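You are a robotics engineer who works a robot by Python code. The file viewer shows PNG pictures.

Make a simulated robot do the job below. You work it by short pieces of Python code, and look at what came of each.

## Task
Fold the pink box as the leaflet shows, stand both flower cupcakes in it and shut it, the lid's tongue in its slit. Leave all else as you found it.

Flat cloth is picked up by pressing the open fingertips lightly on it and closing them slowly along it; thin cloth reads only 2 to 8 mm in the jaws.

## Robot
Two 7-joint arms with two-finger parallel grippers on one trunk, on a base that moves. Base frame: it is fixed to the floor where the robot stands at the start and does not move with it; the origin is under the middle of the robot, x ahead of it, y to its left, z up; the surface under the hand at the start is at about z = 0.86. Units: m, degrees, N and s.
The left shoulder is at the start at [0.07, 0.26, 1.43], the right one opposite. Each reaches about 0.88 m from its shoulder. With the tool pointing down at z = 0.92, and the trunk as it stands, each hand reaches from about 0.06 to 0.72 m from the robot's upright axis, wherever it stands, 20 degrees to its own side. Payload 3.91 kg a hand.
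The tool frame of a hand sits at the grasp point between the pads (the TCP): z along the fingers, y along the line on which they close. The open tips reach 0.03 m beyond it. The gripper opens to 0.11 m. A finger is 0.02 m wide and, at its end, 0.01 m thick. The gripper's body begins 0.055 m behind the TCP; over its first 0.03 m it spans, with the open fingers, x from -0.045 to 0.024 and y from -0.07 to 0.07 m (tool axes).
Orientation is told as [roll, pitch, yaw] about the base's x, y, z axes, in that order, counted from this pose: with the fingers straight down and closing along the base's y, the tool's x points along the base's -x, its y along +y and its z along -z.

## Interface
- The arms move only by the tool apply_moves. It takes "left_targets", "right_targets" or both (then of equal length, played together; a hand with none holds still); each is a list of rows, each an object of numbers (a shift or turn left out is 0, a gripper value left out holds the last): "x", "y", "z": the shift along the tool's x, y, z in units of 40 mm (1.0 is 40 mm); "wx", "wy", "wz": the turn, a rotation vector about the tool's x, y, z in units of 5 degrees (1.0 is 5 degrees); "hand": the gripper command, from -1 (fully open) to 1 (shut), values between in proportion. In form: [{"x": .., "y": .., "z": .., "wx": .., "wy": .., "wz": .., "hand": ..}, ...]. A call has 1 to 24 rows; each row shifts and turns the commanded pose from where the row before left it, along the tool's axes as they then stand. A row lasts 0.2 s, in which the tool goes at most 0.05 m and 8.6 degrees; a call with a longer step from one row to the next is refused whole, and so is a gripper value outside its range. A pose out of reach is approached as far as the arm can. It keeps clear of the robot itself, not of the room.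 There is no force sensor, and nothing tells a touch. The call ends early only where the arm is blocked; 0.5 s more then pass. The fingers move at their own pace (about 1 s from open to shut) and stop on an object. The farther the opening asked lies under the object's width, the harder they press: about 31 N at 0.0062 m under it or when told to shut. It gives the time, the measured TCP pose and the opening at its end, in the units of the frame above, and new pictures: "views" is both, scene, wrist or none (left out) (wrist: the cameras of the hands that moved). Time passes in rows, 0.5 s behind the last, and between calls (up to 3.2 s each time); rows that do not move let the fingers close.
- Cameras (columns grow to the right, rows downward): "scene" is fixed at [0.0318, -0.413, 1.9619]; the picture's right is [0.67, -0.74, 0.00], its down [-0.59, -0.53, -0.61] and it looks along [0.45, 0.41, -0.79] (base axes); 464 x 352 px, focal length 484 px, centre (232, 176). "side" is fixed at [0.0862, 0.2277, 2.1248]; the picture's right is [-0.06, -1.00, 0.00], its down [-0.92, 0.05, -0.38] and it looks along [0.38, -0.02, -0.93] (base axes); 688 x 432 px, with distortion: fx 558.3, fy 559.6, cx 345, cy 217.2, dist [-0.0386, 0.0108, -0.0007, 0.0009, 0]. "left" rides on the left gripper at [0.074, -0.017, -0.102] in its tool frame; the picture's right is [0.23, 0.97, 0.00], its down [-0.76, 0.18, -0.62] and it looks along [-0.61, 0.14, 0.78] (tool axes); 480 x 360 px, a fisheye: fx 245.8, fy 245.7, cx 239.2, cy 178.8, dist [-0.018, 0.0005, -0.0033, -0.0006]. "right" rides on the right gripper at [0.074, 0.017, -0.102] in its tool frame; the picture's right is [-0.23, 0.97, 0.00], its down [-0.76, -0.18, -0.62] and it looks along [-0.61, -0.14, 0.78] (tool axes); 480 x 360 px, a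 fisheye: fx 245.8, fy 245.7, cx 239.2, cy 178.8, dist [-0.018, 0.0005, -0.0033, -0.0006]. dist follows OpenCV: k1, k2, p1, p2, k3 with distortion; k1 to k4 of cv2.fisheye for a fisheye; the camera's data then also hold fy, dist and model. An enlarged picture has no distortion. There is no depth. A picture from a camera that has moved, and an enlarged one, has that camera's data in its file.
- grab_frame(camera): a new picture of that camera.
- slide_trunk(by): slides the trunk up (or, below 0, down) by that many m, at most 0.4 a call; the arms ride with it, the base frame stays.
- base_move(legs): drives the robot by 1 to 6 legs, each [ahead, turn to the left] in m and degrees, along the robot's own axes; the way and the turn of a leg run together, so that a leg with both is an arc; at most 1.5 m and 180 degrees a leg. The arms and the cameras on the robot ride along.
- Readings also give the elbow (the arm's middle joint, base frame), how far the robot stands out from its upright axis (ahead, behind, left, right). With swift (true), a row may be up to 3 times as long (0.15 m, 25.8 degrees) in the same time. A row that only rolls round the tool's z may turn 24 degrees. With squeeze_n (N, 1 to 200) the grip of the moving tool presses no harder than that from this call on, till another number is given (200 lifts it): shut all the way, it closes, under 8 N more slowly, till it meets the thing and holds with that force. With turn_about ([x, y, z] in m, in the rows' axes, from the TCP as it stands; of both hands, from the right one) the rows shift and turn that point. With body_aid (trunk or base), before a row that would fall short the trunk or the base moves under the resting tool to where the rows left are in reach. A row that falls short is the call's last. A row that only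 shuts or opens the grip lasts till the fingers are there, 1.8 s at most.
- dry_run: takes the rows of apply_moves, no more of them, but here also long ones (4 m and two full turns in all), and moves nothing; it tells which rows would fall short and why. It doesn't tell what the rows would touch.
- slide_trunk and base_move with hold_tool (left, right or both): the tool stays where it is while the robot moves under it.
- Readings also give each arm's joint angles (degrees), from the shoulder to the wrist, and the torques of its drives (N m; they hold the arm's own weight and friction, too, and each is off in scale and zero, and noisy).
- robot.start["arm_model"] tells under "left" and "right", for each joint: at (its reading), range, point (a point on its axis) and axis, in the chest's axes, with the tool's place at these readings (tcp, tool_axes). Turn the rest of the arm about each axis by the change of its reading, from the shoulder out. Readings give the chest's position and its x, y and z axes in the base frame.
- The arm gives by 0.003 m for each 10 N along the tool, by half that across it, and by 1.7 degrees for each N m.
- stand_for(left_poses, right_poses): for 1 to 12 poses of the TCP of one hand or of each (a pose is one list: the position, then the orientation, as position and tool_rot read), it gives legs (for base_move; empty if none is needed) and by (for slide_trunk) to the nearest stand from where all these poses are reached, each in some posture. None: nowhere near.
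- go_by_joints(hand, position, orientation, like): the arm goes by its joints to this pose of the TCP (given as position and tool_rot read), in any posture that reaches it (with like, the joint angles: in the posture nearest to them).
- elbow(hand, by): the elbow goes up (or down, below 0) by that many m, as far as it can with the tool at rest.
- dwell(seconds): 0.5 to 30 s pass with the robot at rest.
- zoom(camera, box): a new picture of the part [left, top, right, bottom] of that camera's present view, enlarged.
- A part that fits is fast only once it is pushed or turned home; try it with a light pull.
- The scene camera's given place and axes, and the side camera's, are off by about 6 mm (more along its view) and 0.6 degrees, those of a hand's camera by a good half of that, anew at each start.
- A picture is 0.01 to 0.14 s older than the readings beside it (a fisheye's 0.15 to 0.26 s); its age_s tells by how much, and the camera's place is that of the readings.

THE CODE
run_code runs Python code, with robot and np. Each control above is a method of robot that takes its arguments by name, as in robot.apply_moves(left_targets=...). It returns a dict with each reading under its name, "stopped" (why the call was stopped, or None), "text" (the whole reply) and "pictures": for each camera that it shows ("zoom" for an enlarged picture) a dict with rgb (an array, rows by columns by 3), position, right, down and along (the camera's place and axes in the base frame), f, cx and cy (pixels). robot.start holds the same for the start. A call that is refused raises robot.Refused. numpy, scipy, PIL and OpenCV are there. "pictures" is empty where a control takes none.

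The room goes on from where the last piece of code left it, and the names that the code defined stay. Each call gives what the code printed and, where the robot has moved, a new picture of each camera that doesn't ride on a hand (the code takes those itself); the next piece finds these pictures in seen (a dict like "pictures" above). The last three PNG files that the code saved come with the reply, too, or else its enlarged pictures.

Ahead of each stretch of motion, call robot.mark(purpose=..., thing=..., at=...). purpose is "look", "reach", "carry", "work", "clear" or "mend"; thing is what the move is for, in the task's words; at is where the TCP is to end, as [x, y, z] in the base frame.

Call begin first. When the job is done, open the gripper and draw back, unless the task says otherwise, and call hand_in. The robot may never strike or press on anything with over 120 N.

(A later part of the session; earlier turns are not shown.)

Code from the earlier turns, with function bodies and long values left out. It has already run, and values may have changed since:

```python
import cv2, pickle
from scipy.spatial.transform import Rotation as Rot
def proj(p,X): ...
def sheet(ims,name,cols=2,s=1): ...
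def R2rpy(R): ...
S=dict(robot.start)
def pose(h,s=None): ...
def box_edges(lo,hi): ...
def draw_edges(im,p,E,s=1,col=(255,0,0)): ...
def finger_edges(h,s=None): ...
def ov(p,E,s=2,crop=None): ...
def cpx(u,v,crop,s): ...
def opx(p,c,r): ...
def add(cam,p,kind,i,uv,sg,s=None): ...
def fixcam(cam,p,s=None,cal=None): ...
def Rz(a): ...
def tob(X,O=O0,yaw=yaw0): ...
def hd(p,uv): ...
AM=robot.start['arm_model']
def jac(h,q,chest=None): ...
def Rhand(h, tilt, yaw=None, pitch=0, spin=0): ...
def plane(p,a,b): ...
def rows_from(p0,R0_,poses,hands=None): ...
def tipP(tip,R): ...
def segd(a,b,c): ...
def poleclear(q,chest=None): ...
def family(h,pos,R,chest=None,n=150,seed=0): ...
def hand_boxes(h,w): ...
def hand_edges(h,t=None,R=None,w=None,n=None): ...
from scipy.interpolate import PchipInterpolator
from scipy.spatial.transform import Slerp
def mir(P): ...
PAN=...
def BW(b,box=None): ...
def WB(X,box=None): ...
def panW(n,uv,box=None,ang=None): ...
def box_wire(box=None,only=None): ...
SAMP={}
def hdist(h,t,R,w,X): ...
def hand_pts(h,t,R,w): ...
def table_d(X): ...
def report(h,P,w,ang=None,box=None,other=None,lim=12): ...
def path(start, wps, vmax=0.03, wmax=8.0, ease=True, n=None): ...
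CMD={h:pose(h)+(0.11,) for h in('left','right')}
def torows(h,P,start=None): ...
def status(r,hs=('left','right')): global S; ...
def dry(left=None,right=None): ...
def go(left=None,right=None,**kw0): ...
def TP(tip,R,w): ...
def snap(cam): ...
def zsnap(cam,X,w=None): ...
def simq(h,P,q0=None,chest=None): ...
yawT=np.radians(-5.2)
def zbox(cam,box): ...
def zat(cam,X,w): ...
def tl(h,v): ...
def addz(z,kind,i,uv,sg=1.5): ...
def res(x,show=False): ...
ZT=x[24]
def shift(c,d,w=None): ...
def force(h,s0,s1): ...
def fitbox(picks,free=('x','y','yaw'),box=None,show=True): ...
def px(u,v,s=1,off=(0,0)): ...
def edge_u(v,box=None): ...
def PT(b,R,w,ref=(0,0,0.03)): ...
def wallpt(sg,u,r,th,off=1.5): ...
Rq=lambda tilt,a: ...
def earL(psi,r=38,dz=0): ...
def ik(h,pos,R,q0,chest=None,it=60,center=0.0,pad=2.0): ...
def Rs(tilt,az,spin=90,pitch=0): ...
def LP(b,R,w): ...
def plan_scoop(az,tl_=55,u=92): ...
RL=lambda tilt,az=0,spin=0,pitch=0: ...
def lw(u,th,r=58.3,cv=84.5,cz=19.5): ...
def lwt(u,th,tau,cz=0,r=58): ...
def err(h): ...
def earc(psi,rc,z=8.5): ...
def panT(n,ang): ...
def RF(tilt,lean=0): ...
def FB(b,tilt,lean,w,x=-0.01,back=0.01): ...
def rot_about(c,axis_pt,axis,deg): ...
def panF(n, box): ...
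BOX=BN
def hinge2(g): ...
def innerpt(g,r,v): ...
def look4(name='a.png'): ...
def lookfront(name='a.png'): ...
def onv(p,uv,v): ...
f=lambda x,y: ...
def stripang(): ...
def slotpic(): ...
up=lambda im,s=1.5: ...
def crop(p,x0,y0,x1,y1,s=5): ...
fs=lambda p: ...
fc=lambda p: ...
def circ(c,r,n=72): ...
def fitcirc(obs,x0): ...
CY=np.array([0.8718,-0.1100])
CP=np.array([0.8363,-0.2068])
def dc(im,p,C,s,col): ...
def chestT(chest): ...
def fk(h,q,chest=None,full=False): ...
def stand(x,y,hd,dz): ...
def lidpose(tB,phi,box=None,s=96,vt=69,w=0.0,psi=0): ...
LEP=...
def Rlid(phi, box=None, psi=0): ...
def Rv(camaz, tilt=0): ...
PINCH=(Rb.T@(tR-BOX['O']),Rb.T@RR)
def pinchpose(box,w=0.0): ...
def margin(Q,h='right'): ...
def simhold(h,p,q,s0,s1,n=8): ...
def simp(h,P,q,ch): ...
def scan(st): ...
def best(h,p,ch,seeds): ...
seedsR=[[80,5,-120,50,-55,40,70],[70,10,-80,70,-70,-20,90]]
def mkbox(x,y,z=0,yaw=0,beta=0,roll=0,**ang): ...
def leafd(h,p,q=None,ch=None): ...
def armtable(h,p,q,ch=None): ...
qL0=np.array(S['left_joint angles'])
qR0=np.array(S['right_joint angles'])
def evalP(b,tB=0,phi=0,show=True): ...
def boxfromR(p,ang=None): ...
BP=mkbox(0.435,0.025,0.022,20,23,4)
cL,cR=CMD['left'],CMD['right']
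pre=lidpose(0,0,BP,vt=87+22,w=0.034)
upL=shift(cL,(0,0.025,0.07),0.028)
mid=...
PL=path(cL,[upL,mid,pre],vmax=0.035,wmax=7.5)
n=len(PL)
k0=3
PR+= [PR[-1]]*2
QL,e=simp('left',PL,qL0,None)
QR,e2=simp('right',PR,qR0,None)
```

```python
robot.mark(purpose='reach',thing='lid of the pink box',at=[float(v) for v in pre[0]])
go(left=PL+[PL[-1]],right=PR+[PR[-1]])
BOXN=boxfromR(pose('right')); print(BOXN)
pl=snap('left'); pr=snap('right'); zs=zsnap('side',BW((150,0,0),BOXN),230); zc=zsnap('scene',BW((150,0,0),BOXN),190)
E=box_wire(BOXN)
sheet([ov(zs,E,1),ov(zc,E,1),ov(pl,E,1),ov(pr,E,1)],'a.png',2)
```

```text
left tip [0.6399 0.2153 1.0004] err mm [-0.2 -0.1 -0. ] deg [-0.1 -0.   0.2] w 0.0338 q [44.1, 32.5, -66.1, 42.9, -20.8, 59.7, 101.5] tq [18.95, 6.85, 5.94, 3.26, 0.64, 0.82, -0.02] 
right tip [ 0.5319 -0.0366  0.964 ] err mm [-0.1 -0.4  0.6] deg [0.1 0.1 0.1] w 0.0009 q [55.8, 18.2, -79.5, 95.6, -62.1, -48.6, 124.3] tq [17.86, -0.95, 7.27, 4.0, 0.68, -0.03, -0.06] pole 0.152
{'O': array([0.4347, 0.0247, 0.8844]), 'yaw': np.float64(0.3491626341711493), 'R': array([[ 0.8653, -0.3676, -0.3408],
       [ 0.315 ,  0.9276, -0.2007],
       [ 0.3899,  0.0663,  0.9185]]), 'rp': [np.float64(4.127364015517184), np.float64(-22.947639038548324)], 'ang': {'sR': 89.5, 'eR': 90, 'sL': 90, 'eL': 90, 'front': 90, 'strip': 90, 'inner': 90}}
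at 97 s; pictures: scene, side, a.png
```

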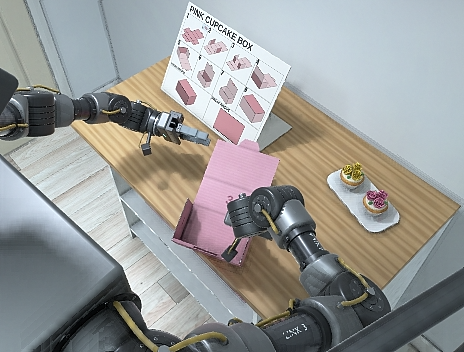

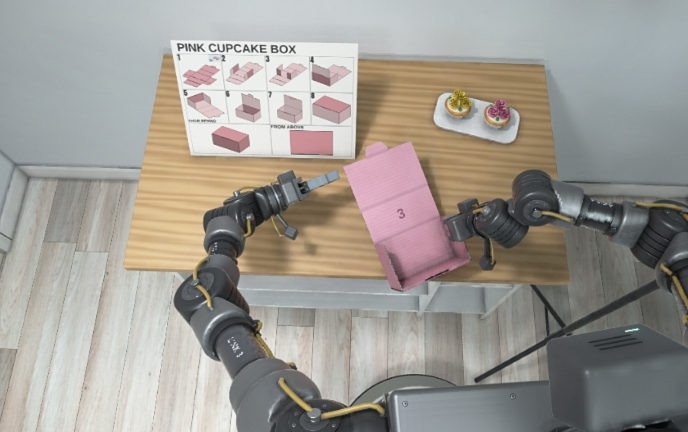

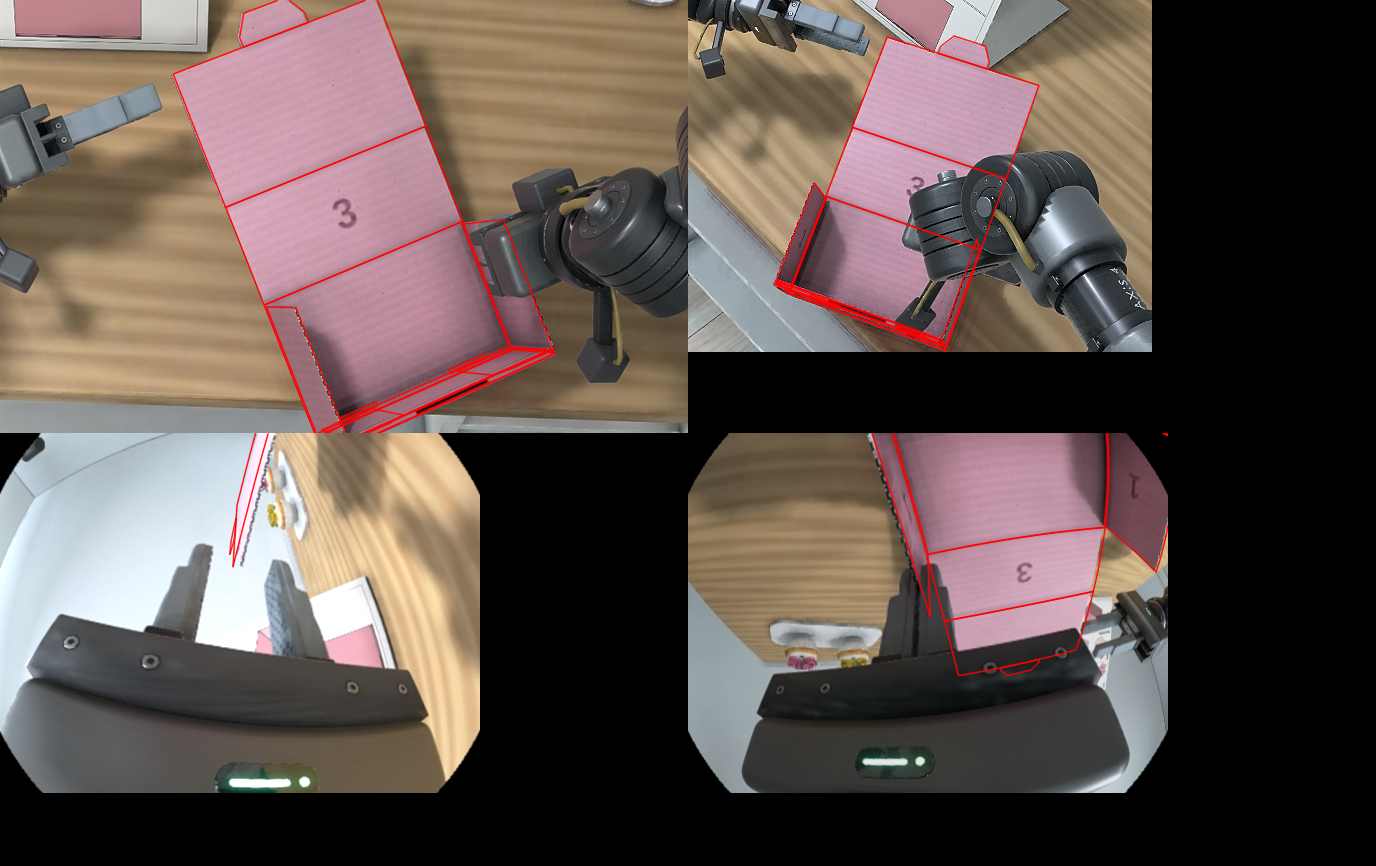

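```python
E=box_wire(BOXN)
ZZ={}
def zz(cam,n,uv,w,box):
    X=panW(n,uv,box)[0]; return zsnap(cam,X,w) if cam in('side','scene') else zat(cam,X,w)
spec=[('side','lid',(295,87.1),40),('side','lid',(295,-87.1),40),('side','back',(107,86.9),40),('scene','lid',(295,87.1),32),('scene','lid',(295,-87.1),32),('scene','sL',(105,164.4),32),('left','lid',(295,87.1),70),('side','sL',(105,164.4),40),('scene','front',(-80.3,-86.9),32)]
ims=[];PZ=[]
for cam,n,uv,w in spec:
    p=zz(cam,n,uv,w,BOXN); PZ.append(p); im=p['rgb'].copy(); u=proj(p,panW(n,uv,BOXN)[0]); 
    s=464/im.shape[1]; im=up(im,s); cv2.drawMarker(im,tuple(np.round((u+.5)*s-.5).astype(int)),(255,0,0),cv2.MARKER_CROSS,9,1); ims.append(im); print(cam,n,uv,np.round((u+.5)*s-.5,1),s)
sheet(ims,'a.png',3)
```

```text
side lid (295, 87.1) [236.7 125.8] 0.6744186046511628
side lid (295, -87.1) [234.1 126.4] 0.6744186046511628
side back (107, 86.9) [235.9 123.5] 0.6744186046511628
scene lid (295, 87.1) [202.6 226.5] 1.0
scene lid (295, -87.1) [203.  220.4] 1.0
scene sL (105, 164.4) [208.2 229.8] 1.0
left lid (295, 87.1) [234.  237.9] 0.9666666666666667
side sL (105, 164.4) [234.5 122.6] 0.6744186046511628
scene front (-80.3, -86.9) [215.9 225.7] 1.0
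at 97 s; pictures: a.png
```

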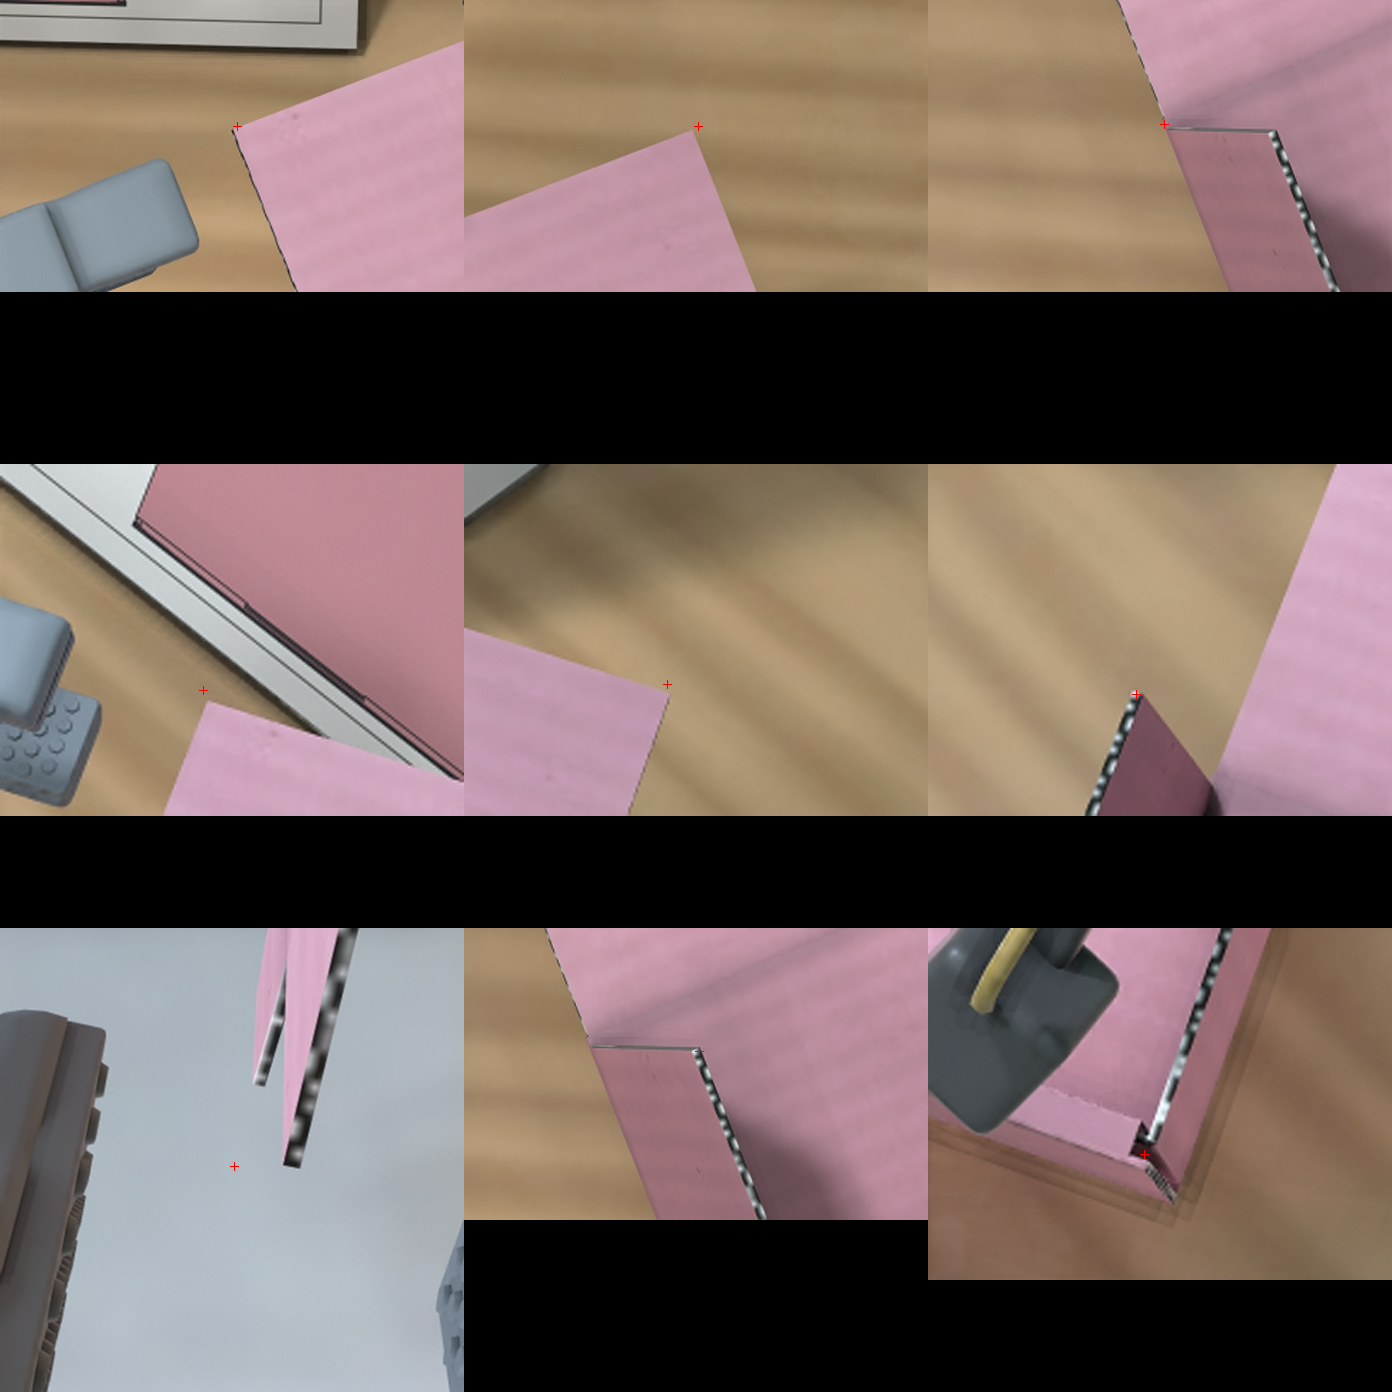

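```python
sc=[464/p['rgb'].shape[1] for p in PZ]
pk=lambda i,xy:(np.array(xy,float)+.5)/sc[i]-.5
picks=[(PZ[0],'lid',(295,87.1),pk(0,(234.5,129.5))),(PZ[1],'lid',(295,-87.1),pk(1,(230,130))),(PZ[3],'lid',(295,87.1),pk(3,(208,237))),(PZ[4],'lid',(295,-87.1),pk(4,(205,229))),(PZ[6],'lid',(295,87.1),pk(6,(284,237)))]
b=fitbox(picks,('back',),BOXN); tB=b['ang']['back']
b2=fitbox(picks,('back','x','y','roll'),BOXN)
BOXN=boxfromR(CMD['right'])
g=lidpose(tB,tB,BOXN,vt=69,w=0.012)
robot.mark(purpose='reach',thing='lid of the pink box',at=[float(v) for v in g[0]])
m=lidpose(tB,tB,BOXN,vt=88,w=0.026)
P=path(CMD['left'],[m,g],vmax=0.014)
go(left=P+[shift(g,(0,0,0),0.0),shift(g,(0,0,0),0.0)],squeeze_n=28)
status(S|{'stopped':None},('right',))
pl=snap('left'); z1=zat('left',panW('lid',(285,80),b)[0],110); z2=zsnap('side',panW('lid',(285,80),b)[0],45)
bb=boxfromR(pose('right'),dict(BOX['ang'],back=tB))
sheet([ov(pl,box_wire(bb),1),z1['rgb'],ov(z2,box_wire(bb),1)],'a.png',2)
```

```text
O [0.4347 0.0247 0.8844] yaw 20.01 [np.float64(4.127364015517184), np.float64(-22.947639038548324)] {'sR': 89.5, 'eR': 90.0, 'sL': 90.0, 'eL': 90.0, 'front': 90.0, 'strip': 90.0, 'inner': 90.0, 'back': -1.5} res mm [0.6 0.7 0.6 0.5 1.2]
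O [0.4345 0.024  0.8844] yaw 20.01 [np.float64(3.8017300818835453), np.float64(-22.947639038548324)] {'sR': 89.5, 'eR': 90.0, 'sL': 90.0, 'eL': 90.0, 'front': 90.0, 'strip': 90.0, 'inner': 90.0, 'back': -1.5} res mm [0.  0.2 0.3 0.2 0.6]
left tip [0.6564 0.1789 0.993 ] err mm [ 0.2 -0.3 -0.6] deg [ 0.  -0.2  0.1] w 0.0007 q [46.2, 26.5, -67.6, 36.4, -20.6, 60.1, 102.1] tq [19.98, 5.6, 5.37, 2.82, 0.66, 0.99, -0.13] 
right tip [ 0.532  -0.0368  0.964 ] err mm [-0.  -0.6  0.6] deg [0.1 0.1 0.1] w 0.0009 q [55.8, 18.2, -79.6, 95.6, -62.1, -48.7, 124.3] tq [17.57, -0.83, 6.73, 3.86, 0.69, -0.12, -0.04] pole 0.152
at 99 s; pictures: scene, side, a.png
```

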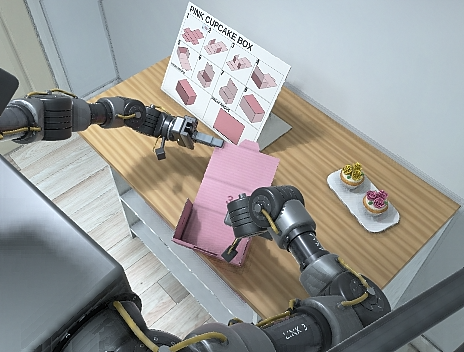

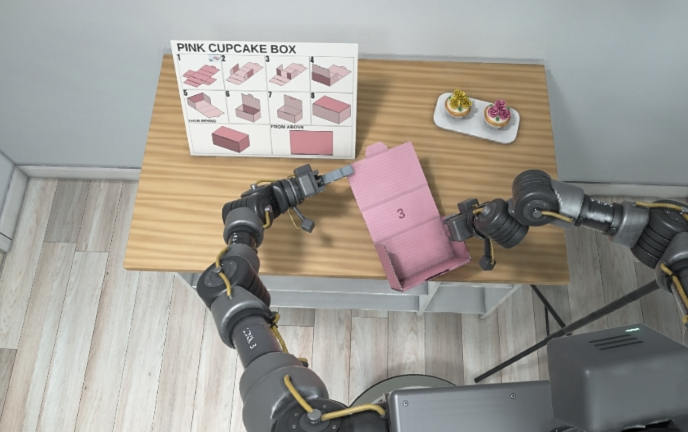

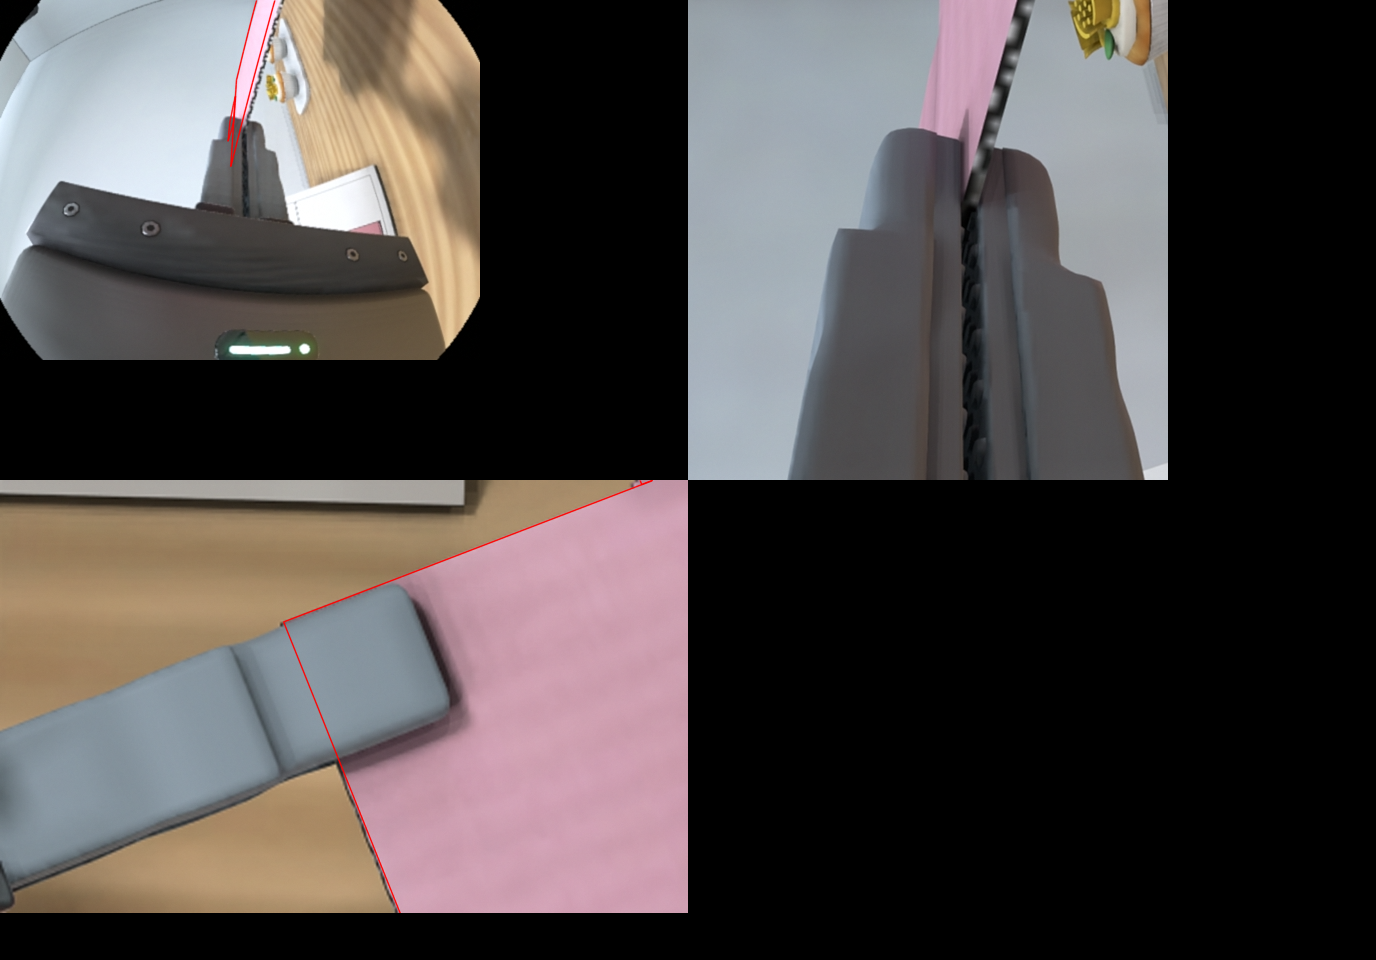

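```python
print(bb['ang'],tB)
t,R=pose('left')
Ef=[(t+R@np.array(a),t+R@np.array(b_)) for a,b_ in [((.01,0,.03),(.01,0,-.04)),((.01,-.01,.03),(.01,.01,.03))]]
z3=zbox('left',[200,0,320,120]); 
sheet([ov(z1,Ef+box_wire(bb),1),ov(z1['raw'],Ef+box_wire(bb),1),ov(z3,box_wire(bb),1),ov(z3['raw'],box_wire(bb),1)],'a.png',2,1.4)
print(np.round((panW('lid',[(283,69,-.75),(186.9,87,-.75),(295,-87,-.75)],bb)-t)@R*1000,1))
```

```text
{'sR': 89.5, 'eR': 90, 'sL': 90, 'eL': 90, 'front': 90, 'strip': 90, 'inner': 90, 'back': np.float64(-1.514722401706895)} -1.514722401706895
[[ -0.1  -1.4  29.9]
 [ 96.   -1.9  11.8]
 [-11.9  -0.9 185.9]]
at 99 s; pictures: a.png
```

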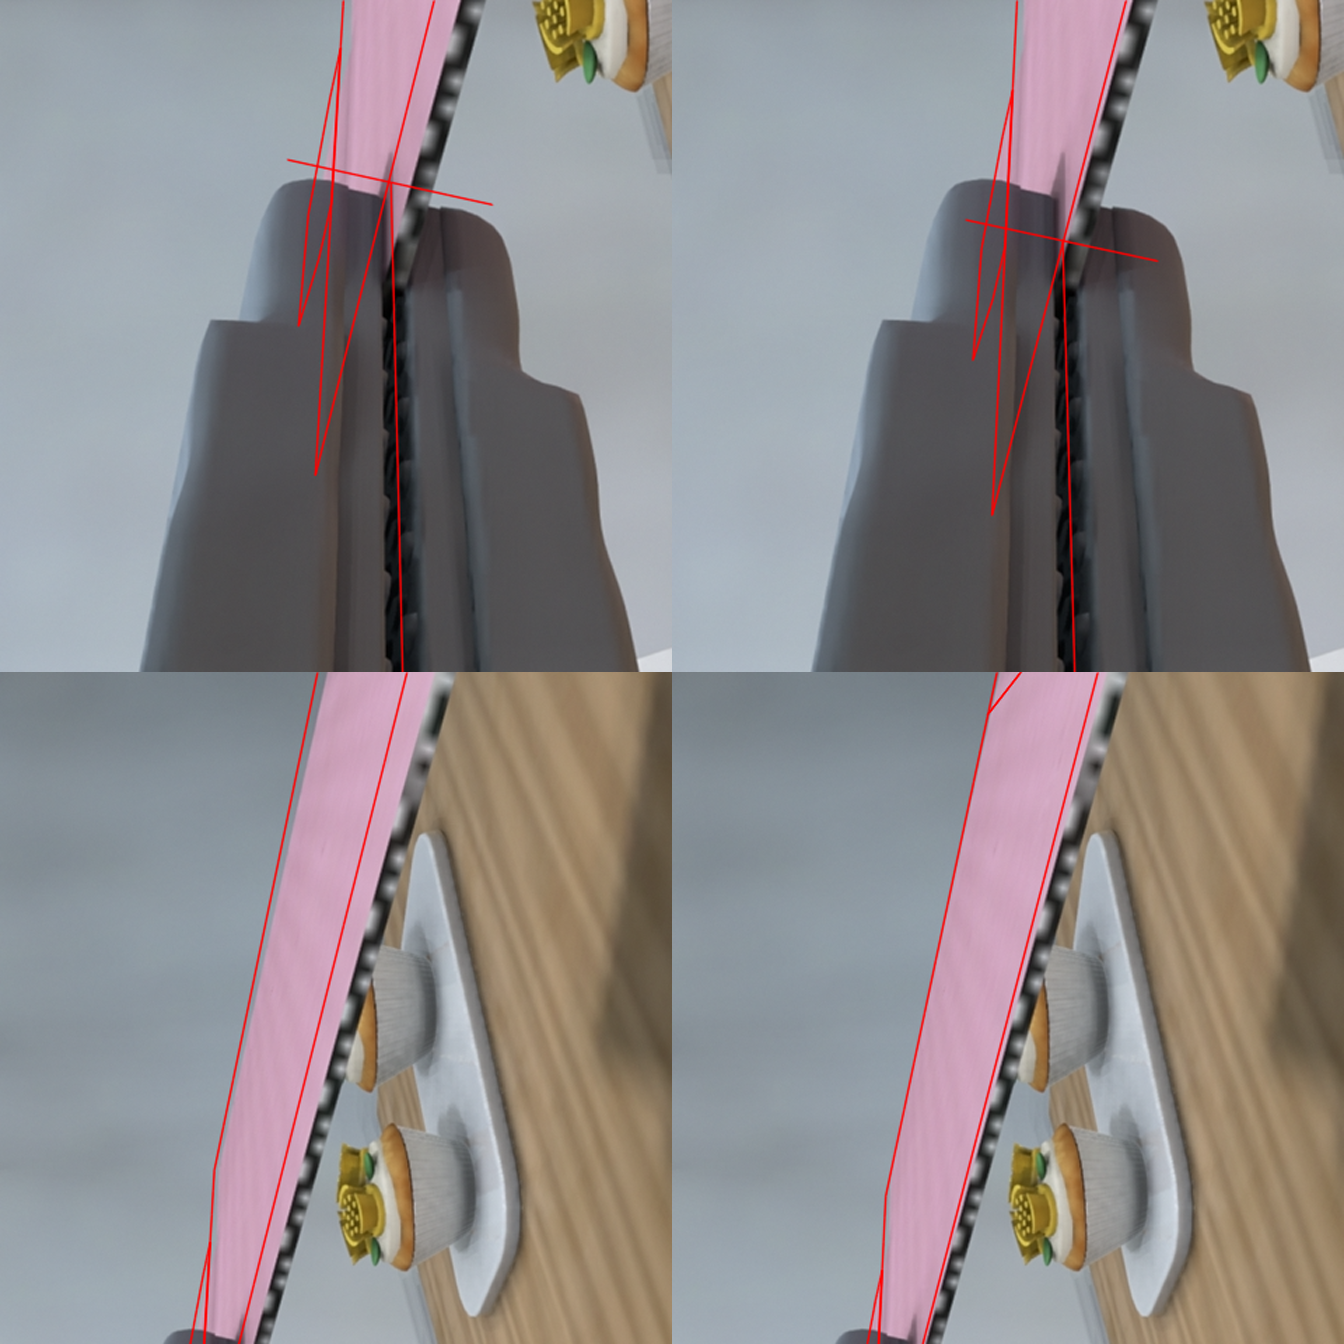

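```python
def coord(K,N):
    K=np.array(K,float); s=np.linspace(0,1,len(K)); wt=np.ones(N); wt[0]=.5; wt[-1]=.35; wt[-2]=.75; u=np.cumsum(wt)/wt.sum()
    V=PchipInterpolator(s,K)(np.clip(u,0,1)); out=[]
    for v in V:
        b=mkbox(*v[:6],back=v[6],lid=v[7]-v[6]); out.append((lidpose(v[6],v[7],b),pinchpose(b),b))
    return out
K0=(0.435,0.025,0.022,20,23,4,tB,tB); K1=(0.462,0.028,0.014,15,10,2,38,39); K2=(0.485,0.03,0.0,11,0,0,80,78); K3=K2[:6]+(52,94)
C1=coord([K0,K1,K2],13); C2=coord([K2,K3],5)
CC=C1+[C1[-1]]*3+C2
QL,e=simp('left',[c[0] for c in CC],np.array(S['left_joint angles']),None); QR,e2=simp('right',[c[1] for c in CC],np.array(S['right_joint angles']),None); print(e,e2,np.linalg.norm(CC[0][0][0]-CMD['left'][0]))
for i,(l,r,b) in enumerate(CC):
    allp=np.vstack([panW(k,SAMP[k],b) for k in PAN])
    print(i,np.round(QL[i]).astype(int),np.round(QR[i]).astype(int),'pole %.2f'%poleclear(QR[i]),'box/table %.1f'%(table_d(allp).min()-1.5),'Lleaf %.0f tab %.0f'%(leafd('left',l,QL[i]),armtable('left',l,QL[i])),report('right',r[:2],0.0015,None,b,lim=20))
```

```text
1.3961718906164542e-06 6.172080122941954e-06 0.005108655320453306
0 [ 47  26 -69  36 -20  61 101] [ 56  17 -79  94 -63 -48 125] pole 0.16 box/table 14.6 Lleaf 128 tab 81 sR:f+tip -0.5
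1 [ 48  25 -71  35 -18  62  98] [ 57  16 -79  90 -66 -46 126] pole 0.17 box/table 13.9 Lleaf 125 tab 87 sR:f+tip -0.5
2 [ 49  25 -73  34 -17  63  96] [ 58  14 -79  86 -68 -44 127] pole 0.18 box/table 13.1 Lleaf 124 tab 94 sR:f+tip -0.5
3 [ 50  25 -74  35 -15  64  93] [ 59  12 -78  82 -69 -42 127] pole 0.19 box/table 12.2 Lleaf 124 tab 100 sR:f+tip -0.5
4 [ 50  25 -75  36 -13  64  90] [ 59  10 -78  77 -70 -40 126] pole 0.20 box/table 11.1 Lleaf 126 tab 99 sR:f+tip -0.5
5 [ 51  26 -76  38 -11  63  87] [ 60   9 -78  73 -71 -38 125] pole 0.21 box/table 10.0 Lleaf 130 tab 97 sR:f+tip -0.5
6 [ 51  27 -77  41 -10  63  84] [ 61   7 -78  68 -71 -36 124] pole 0.22 box/table 8.7 Lleaf 135 tab 96 sR:f+tip -0.5
7 [ 50  28 -78  44  -8  62  80] [ 61   5 -78  63 -72 -34 123] pole 0.24 box/table 7.2 Lleaf 142 tab 93 sR:f+tip -0.5
8 [ 50  29 -79  46  -6  61  77] [ 62   3 -78  58 -72 -33 121] pole 0.25 box/table 5.5 Lleaf 147 tab 90 sR:f+tip -0.5
9 [ 50  30 -80  49  -3  60  73] [ 63   1 -79  52 -72 -31 119] pole 0.26 box/table 3.5 Lleaf 152 tab 87 sR:f+tip -0.5
10 [ 49  30 -81  52  -1  59  69] [ 63  -1 -79  46 -71 -29 117] pole 0.27 box/table 1.4 Lleaf 158 tab 82 sR:f+tip -0.5; back:f+tip 17.3
11 [ 49  31 -82  54   1  59  66] [ 64  -3 -80  40 -71 -27 114] pole 0.28 box/table -0.4 Lleaf 163 tab 79 sR:f+tip -0.5; back:f+tip 12.3; lid:plug 12.2
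12 [ 48  31 -83  54   1  59  65] [ 64  -4 -80  38 -71 -26 113] pole 0.28 box/table -1.3 Lleaf 165 tab 77 sR:f+tip -0.5; back:f+tip 9.9; lid:plug 5.2
13 [ 48  31 -83  54   1  59  65] [ 64  -4 -80  38 -71 -26 113] pole 0.28 box/table -1.3 Lleaf 165 tab 77 sR:f+tip -0.5; back:f+tip 9.9; lid:plug 5.2
14 [ 48  31 -83  54   1  59  65] [ 64  -4 -80  38 -71 -26 113] pole 0.28 box/table -1.3 Lleaf 165 tab 77 sR:f+tip -0.5; back:f+tip 9.9; lid:plug 5.2
15 [ 48  31 -83  54   1  59  65] [ 64  -4 -80  38 -71 -26 113] pole 0.28 box/table -1.3 Lleaf 165 tab 77 sR:f+tip -0.5; back:f+tip 9.9; lid:plug 5.2
16 [ 49  31 -83  54   2  59  63] [ 64  -4 -80  38 -71 -26 113] pole 0.28 box/table -1.3 Lleaf 164 tab 76 sR:f+tip -0.5; back:f+tip 13.5; lid:plug 7.4
17 [ 49  30 -84  52   4  60  60] [ 64  -4 -80  38 -71 -26 113] pole 0.28 box/table -1.3 Lleaf 160 tab 73 sR:f+tip -0.5; lid:plug 11.4
18 [ 49  29 -85  50   6  61  57] [ 64  -4 -80  38 -71 -26 113] pole 0.28 box/table -1.3 Lleaf 157 tab 68 sR:f+tip -0.5; lid:plug 14.5
19 [ 49  29 -86  48   7  62  55] [ 64  -4 -80  38 -71 -26 113] pole 0.28 box/table -1.3 Lleaf 154 tab 62 sR:f+tip -0.5; lid:plug 15.8
20 [ 49  28 -86  47   8  63  53] [ 64  -4 -80  38 -71 -26 113] pole 0.28 box/table -1.3 Lleaf 153 tab 59 sR:f+tip -0.5; lid:plug 16.1
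at 99 s; pictures: none, as the robot has not moved
```

```python
K2=(0.485,0.03,0.0,11,0,0,79,76); K3=K2[:6]+(52,94)
C1=coord([K0,K1,K2],13)
robot.mark(purpose='work',thing='back wall of the pink box',at=[float(v) for v in C1[-1][0][0]])
S0=S
go(left=[c[0] for c in C1]+[C1[-1][0]],right=[c[1] for c in C1]+[C1[-1][1]])
BOX=C1[-1][2]
pl=snap('left'); pr=snap('right'); zs=zsnap('side',BW((80,0,60)),170); zc=zsnap('scene',BW((80,0,80)),150)
E=box_wire(BOX)
sheet([ov(zs,E,1),ov(zc,E,1),ov(pl,E,1),ov(pr,E,1)],'a.png',2)
```

```text
left tip [0.6154 0.1265 1.0318] err mm [ 0.6  0.9 -0.5] deg [-0.1 -0.3  0. ] w 0.0007 q [48.4, 30.3, -81.5, 51.9, -0.8, 60.0, 65.0] tq [20.75, 5.43, 6.57, 2.75, 1.12, 1.24, 0.13] 
right tip [ 0.5963 -0.0381  0.9155] err mm [ 0.6 -0.7  1.7] deg [0.1 0.1 0.1] w 0.0009 q [64.1, -4.1, -80.0, 37.8, -70.6, -25.8, 113.2] tq [20.67, -0.29, 3.42, 1.74, -0.33, -0.67, 0.17] pole 0.284
at 102 s; pictures: scene, side, a.png
```

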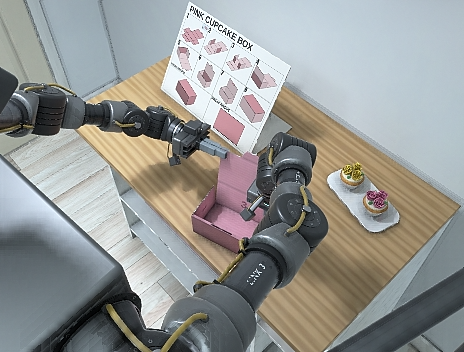

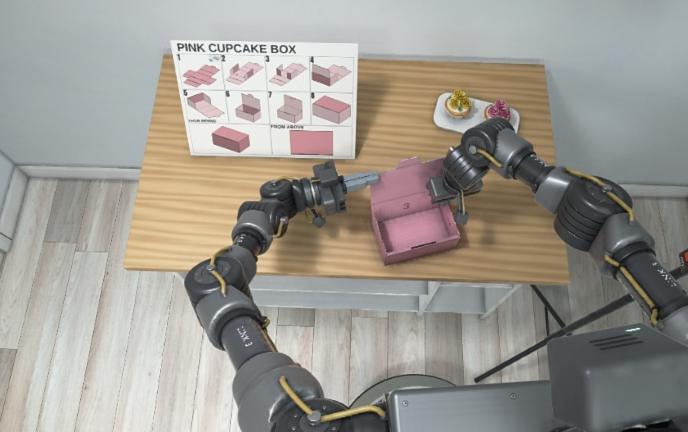

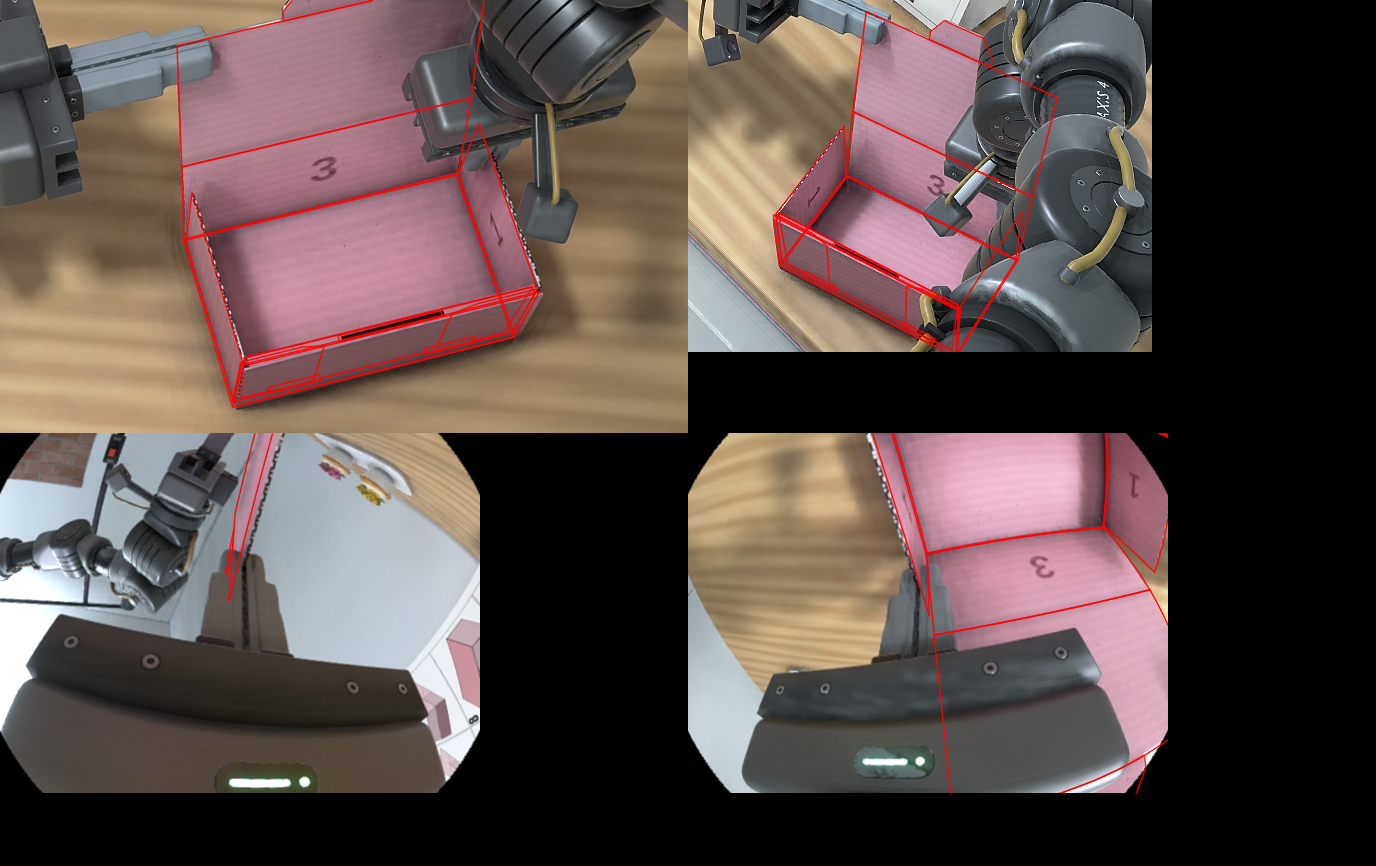

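```python
C2=coord([K2,K3],5); B3=C2[-1][2]
def RB(tilt,az=0,box=None,pitch=0):  # right hand, closing along u, camera to the right, leaning right
    return Rhand('right',tilt,(box or BOX)['yaw']+np.radians(az),pitch=pitch,spin=0)
Rt=RB(28); print(np.round(Rz(BOX['yaw']).T@Rt,2))
Hh=WB(panW('lid',(295,0,-0.75),B3)[0],B3); print('tongue hinge',Hh)
sgy=1 if (Rz(BOX['yaw']).T@Rt)[0,1]<0 else -1   # tool y sign that points to -u
wT=0.036
def TG(du,dz,v=-4,R=Rt,w=wT): return PT(Hh+[du,v,dz],R,w,(0.01,sgy*(w/2+0.01),0.03))
def arcp(a,r,off=0.75):
    f=np.radians(94+a); return (r*np.cos(f)+off*np.sin(f), r*np.sin(f)-off*np.cos(f))
cR=CMD['right']; Rb=Rz(BOX['yaw'])
r0=shift(cR,(0,0,0.001),0.016); r1=shift(cR,Rb@[-0.008,-0.002,0.04],0.026)
sl=Slerp([0,1],Rot.from_matrix([cR[1],Rt]))
r2=TP(BW((95,-85,150)),sl(0.35).as_matrix(),0.034); r3=TP(BW((140,-70,197)),sl(0.75).as_matrix(),wT); r4=TG(12,20,-32); r5=TG(5,17,-6)
PA=[r0]+path(r0,[r1,r2,r3,r4,r5],vmax=0.03,wmax=8)
PB=[TG(*arcp(a,r)) for a,r in[(0,17),(18,17),(36,17.5),(54,18),(72,19.5)]]+[TG(-21,1.0),TG(-21.5,-2.5)]
QR,e=simp('right',PA+PB,np.array(S['right_joint angles']),None); print(e)
Lf=C2[-1][0]
for i,p in enumerate(PA+PB):
    an=dict(B3['ang'],tongue=0 if i<len(PA) else [0,18,36,54,72,84,98][i-len(PA)])
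    print(i,np.round(WB(p[0]+.03*p[1][:,2])).astype(int),np.round(QR[i]).astype(int),'pole %.2f'%poleclear(QR[i]),report('right',p[:2],p[2],an,B3,other=('left',)+Lf,lim=15))
```

```text
[[-0.   -1.   -0.  ]
 [-0.88  0.    0.47]
 [-0.47  0.   -0.88]]
tongue hinge [148.7275   0.     169.8911]
8.979304109826263e-06
0 [ 96 -87  53] [ 64  -4 -80  38 -71 -26 113] pole 0.28 sR:f+tip 6.8; other 104
1 [ 91 -88  71] [ 65  -2 -78  44 -74 -28 118] pole 0.27 sR:f+tip 7.9; other 106
2 [ 88 -89  96] [ 66   0 -77  50 -79 -28 121] pole 0.26 other 110
3 [ 89 -88 113] [ 67   3 -76  56 -79 -27 117] pole 0.25 other 117
4 [ 91 -87 127] [ 68   5 -76  61 -79 -25 111] pole 0.24 other 127
5 [ 93 -86 139] [ 68   7 -76  64 -78 -23 104] pole 0.23 other 136
6 [ 95 -85 151] [ 69   9 -75  66 -77 -21  97] pole 0.22 other 136
7 [100 -83 164] [ 70   9 -75  66 -76 -17  89] pole 0.21 other 135
8 [109 -81 177] [ 72  10 -76  64 -75 -13  80] pole 0.21 other 133
9 [120 -77 188] [ 74   9 -76  60 -74  -9  70] pole 0.22 other 131
10 [133 -73 196] [ 76   7 -78  54 -73  -3  59] pole 0.23 other 129
11 [146 -67 197] [ 78   3 -81  45 -72   4  47] pole 0.24 other 125
12 [166 -54 197] [ 81  -9 -95  18 -70  24  31] pole 0.30 other 114
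13 [184 -35 195] [  83  -14 -130   18  -44   54   52] pole 0.32 tongue:f+tip 14.0; other 98
14 [187 -11 193] [  81  -17 -140   15  -31   61   61] pole 0.33 tongue:f+tip 12.5; other 77
15 [182   3 192] [  81  -18 -137   15  -35   59   58] pole 0.33 tongue:f+tip 7.0; other 64
16 [176   5 192] [  82  -17 -132   17  -41   56   52] pole 0.33 tongue:f+tip 1.6; other 62
17 [171   5 191] [  82  -17 -127   18  -46   52   47] pole 0.33 tongue:f+tip 1.8; other 62
18 [166   5 188] [  82  -16 -123   18  -51   49   43] pole 0.33 lid:f+tip 13.9; tongue:f+tip 1.6; other 61
19 [162   5 185] [  82  -16 -119   19  -53   46   40] pole 0.32 lid:f+tip 11.0; tongue:f+tip 1.5; other 60
20 [158   5 180] [  81  -15 -116   19  -56   43   37] pole 0.32 lid:f+tip 9.7; tongue:f+tip 1.8; other 58
21 [156   5 176] [  80  -15 -115   19  -56   41   36] pole 0.32 lid:f+tip 10.3; tongue:f+tip 1.0; other 57
22 [155   5 172] [  80  -15 -115   19  -56   41   37] pole 0.32 lid:f+tip 10.8; tongue:f+tip 0.7; other 56
at 102 s; pictures: none, as the robot has not moved
```

```python
def TG(du,dz,v=-4,R=Rt,w=wT): return PT(Hh+[du,v,dz],R,w,(0.01,-sgy*(w/2),0.03))
r2=TP(BW((92,-85,150)),sl(0.42).as_matrix(),0.034); r3=TP(BW((122,-65,196)),sl(0.85).as_matrix(),wT); r4=TG(10,19,-36); r5=TG(5,17,-8)
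PA=[r0]+path(r0,[r1,r2,r3,r4,r5],vmax=0.03,wmax=8)
PB=[TG(*arcp(a,r,0.3)) for a,r in[(0,17),(18,17),(36,17.5),(54,18),(72,19.5)]]+[TG(-21,0.5),TG(-21.5,-3.0)]
QR,e=simp('right',PA+PB,np.array(S['right_joint angles']),None); print(e)
for i,p in enumerate(PA+PB):
    an=dict(B3['ang'],tongue=0 if i<len(PA) else [0,18,36,54,72,84,98][i-len(PA)])
    print(i,np.round(WB(p[0]+.03*p[1][:,2])).astype(int),np.round(QR[i]).astype(int),'pole %.2f'%poleclear(QR[i]),report('right',p[:2],p[2],an,B3,other=('left',)+Lf,lim=15))
```

```text
8.852801224155032e-06
0 [ 96 -87  53] [ 64  -4 -80  38 -71 -26 113] pole 0.28 sR:f+tip 6.8; other 104
1 [ 92 -88  71] [ 65  -2 -78  44 -74 -28 118] pole 0.27 sR:f+tip 8.0; other 106
2 [ 88 -89  96] [ 66   0 -77  50 -79 -28 121] pole 0.26 other 110
3 [ 89 -89 111] [ 67   3 -76  56 -79 -27 116] pole 0.25 other 117
4 [ 90 -88 123] [ 67   5 -76  61 -78 -25 111] pole 0.24 other 127
5 [ 90 -87 133] [ 68   7 -76  64 -77 -23 104] pole 0.22 other 137
6 [ 91 -86 143] [ 68   9 -76  66 -76 -21  97] pole 0.21 other 139
7 [ 92 -85 153] [ 69  10 -76  68 -75 -18  89] pole 0.21 other 139
8 [ 96 -83 165] [ 70  11 -76  68 -75 -15  81] pole 0.20 other 139
9 [102 -80 177] [ 72  11 -76  67 -74 -11  73] pole 0.20 other 138
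10 [109 -75 187] [ 73  11 -77  64 -73  -6  64] pole 0.20 other 136
11 [117 -70 194] [ 75   9 -78  59 -73  -1  54] pole 0.21 other 133
12 [124 -62 196] [ 76   7 -80  53 -72   4  44] pole 0.23 other 127
13 [137 -40 194] [ 78   0 -85  40 -71  12  32] pole 0.26 other 106
14 [140 -13 193] [ 79  -6 -89  31 -70  18  27] pole 0.29 tongue:f-tip 11.2; other 79
15 [136   1 192] [ 79  -6 -88  33 -69  16  28] pole 0.29 tongue:f-tip 7.0; other 66
16 [130   5 192] [ 78  -5 -85  37 -70  13  30] pole 0.28 tongue:f-tip 1.1; other 62
17 [125   5 190] [ 77  -3 -84  41 -70  11  31] pole 0.28 tongue:f-tip 1.3; other 62
18 [120   5 188] [ 76  -2 -83  44 -70   9  33] pole 0.27 lid:f-tip 13.7; tongue:f-tip 1.2; other 61
19 [116   5 184] [ 76  -1 -83  46 -70   8  33] pole 0.27 lid:f-tip 10.8; tongue:f-tip 1.0; other 59
20 [112   5 180] [ 75  -1 -82  47 -69   7  34] pole 0.27 lid:f-tip 9.6; tongue:f-tip 1.4; other 58
21 [110   5 175] [ 74   0 -82  48 -69   7  34] pole 0.26 lid:f-tip 10.3; tongue:f-tip 0.5; other 57
22 [109   5 172] [ 74   0 -83  47 -69   7  34] pole 0.26 lid:f-tip 10.8; tongue:f-tip 0.2; other 56
at 102 s; pictures: none, as the robot has not moved
```

```python
robot.mark(purpose='work',thing='lid of the pink box',at=[float(v) for v in C2[-1][0][0]])
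go(left=[c[0] for c in C2])
BOX=B3
robot.mark(purpose='reach',thing="lid's tongue",at=[float(v) for v in PA[-1][0]])
go(right=PA+[PA[-1]])
pl=snap('left'); pr=snap('right'); zs=zsnap('side',BW((80,0,60)),170); zc=zsnap('scene',BW((80,0,80)),150)
E=box_wire(BOX)
sheet([ov(zs,E,1),ov(zc,E,1),ov(pl,E,1),ov(pr,E,1)],'a.png',2)
```

```text
left tip [0.6189 0.1257 1.0205] err mm [ 0.3 -0.6  1.1] deg [-0.1  0.1 -0. ] w 0.0007 q [48.5, 28.0, -85.0, 46.7, 5.8, 62.8, 52.1] tq [19.22, 6.09, 5.37, 0.8, 1.2, 0.4, -0.3] 
right tip [0.6203 0.0597 1.0524] err mm [ 2.2  2.9 -0.7] deg [ 0.1  0.1 -0.2] w 0.0358 q [81.4, -5.2, -98.8, 38.8, -61.6, 23.8, 37.5] tq [22.99, -0.17, 4.87, 0.47, 0.43, 0.28, 0.06] pole 0.284
at 107 s; pictures: scene, side, a.png
```

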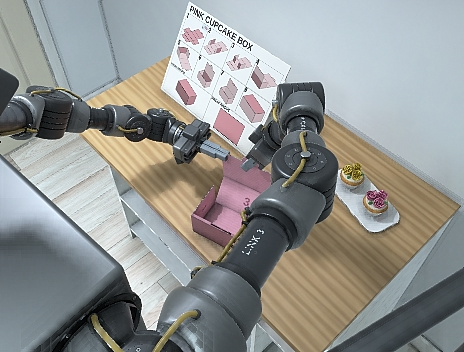

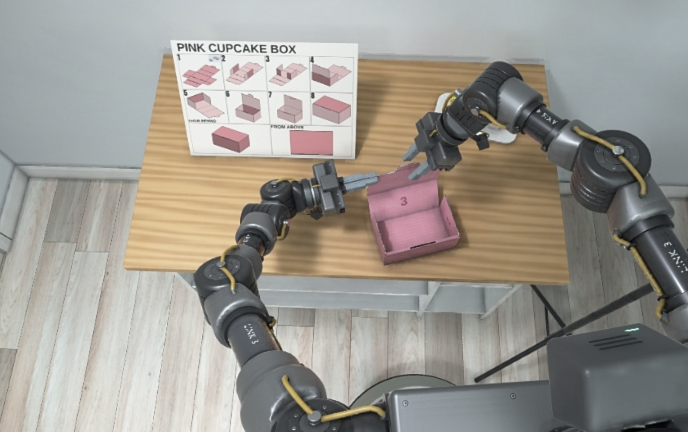

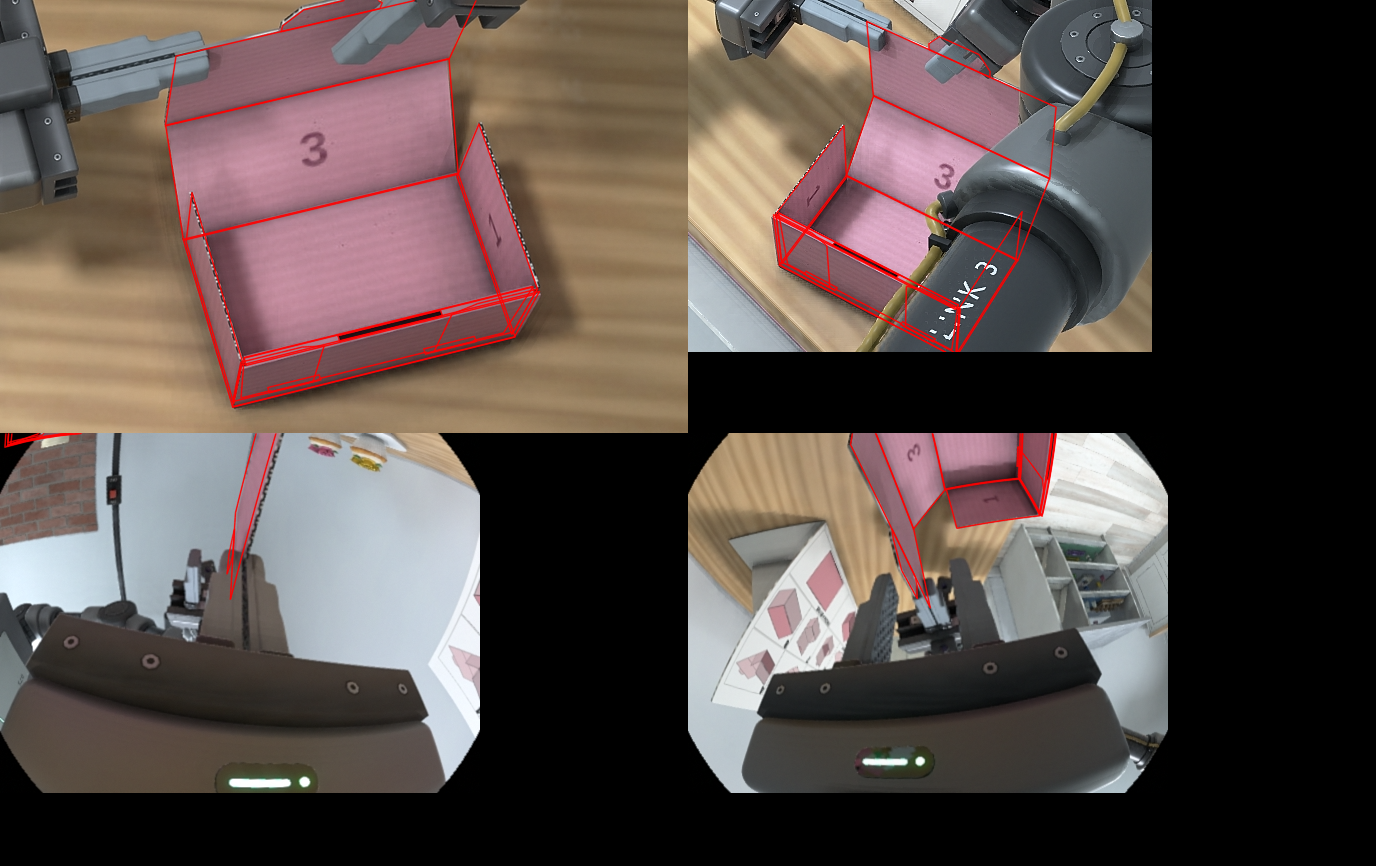

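```python
z=zat('right',BW(Hh+[0,0,12]),110); t,R=pose('right')
Ef=hand_edges('right',t,R,S['right_gripper_width'],6)
print(z['raw'].keys())
z2=zsnap('side',BW(Hh+[0,0,12]),55)
sheet([ov(z,box_wire(BOX)+Ef,1),z['rgb'],ov(z2,box_wire(BOX)+Ef,1)],'a.png',2,1.3)
```

```text
dict_keys(['position', 'right', 'down', 'along', 'f', 'cx', 'cy', 'age_s', 'rgb'])
at 107 s; pictures: a.png
```

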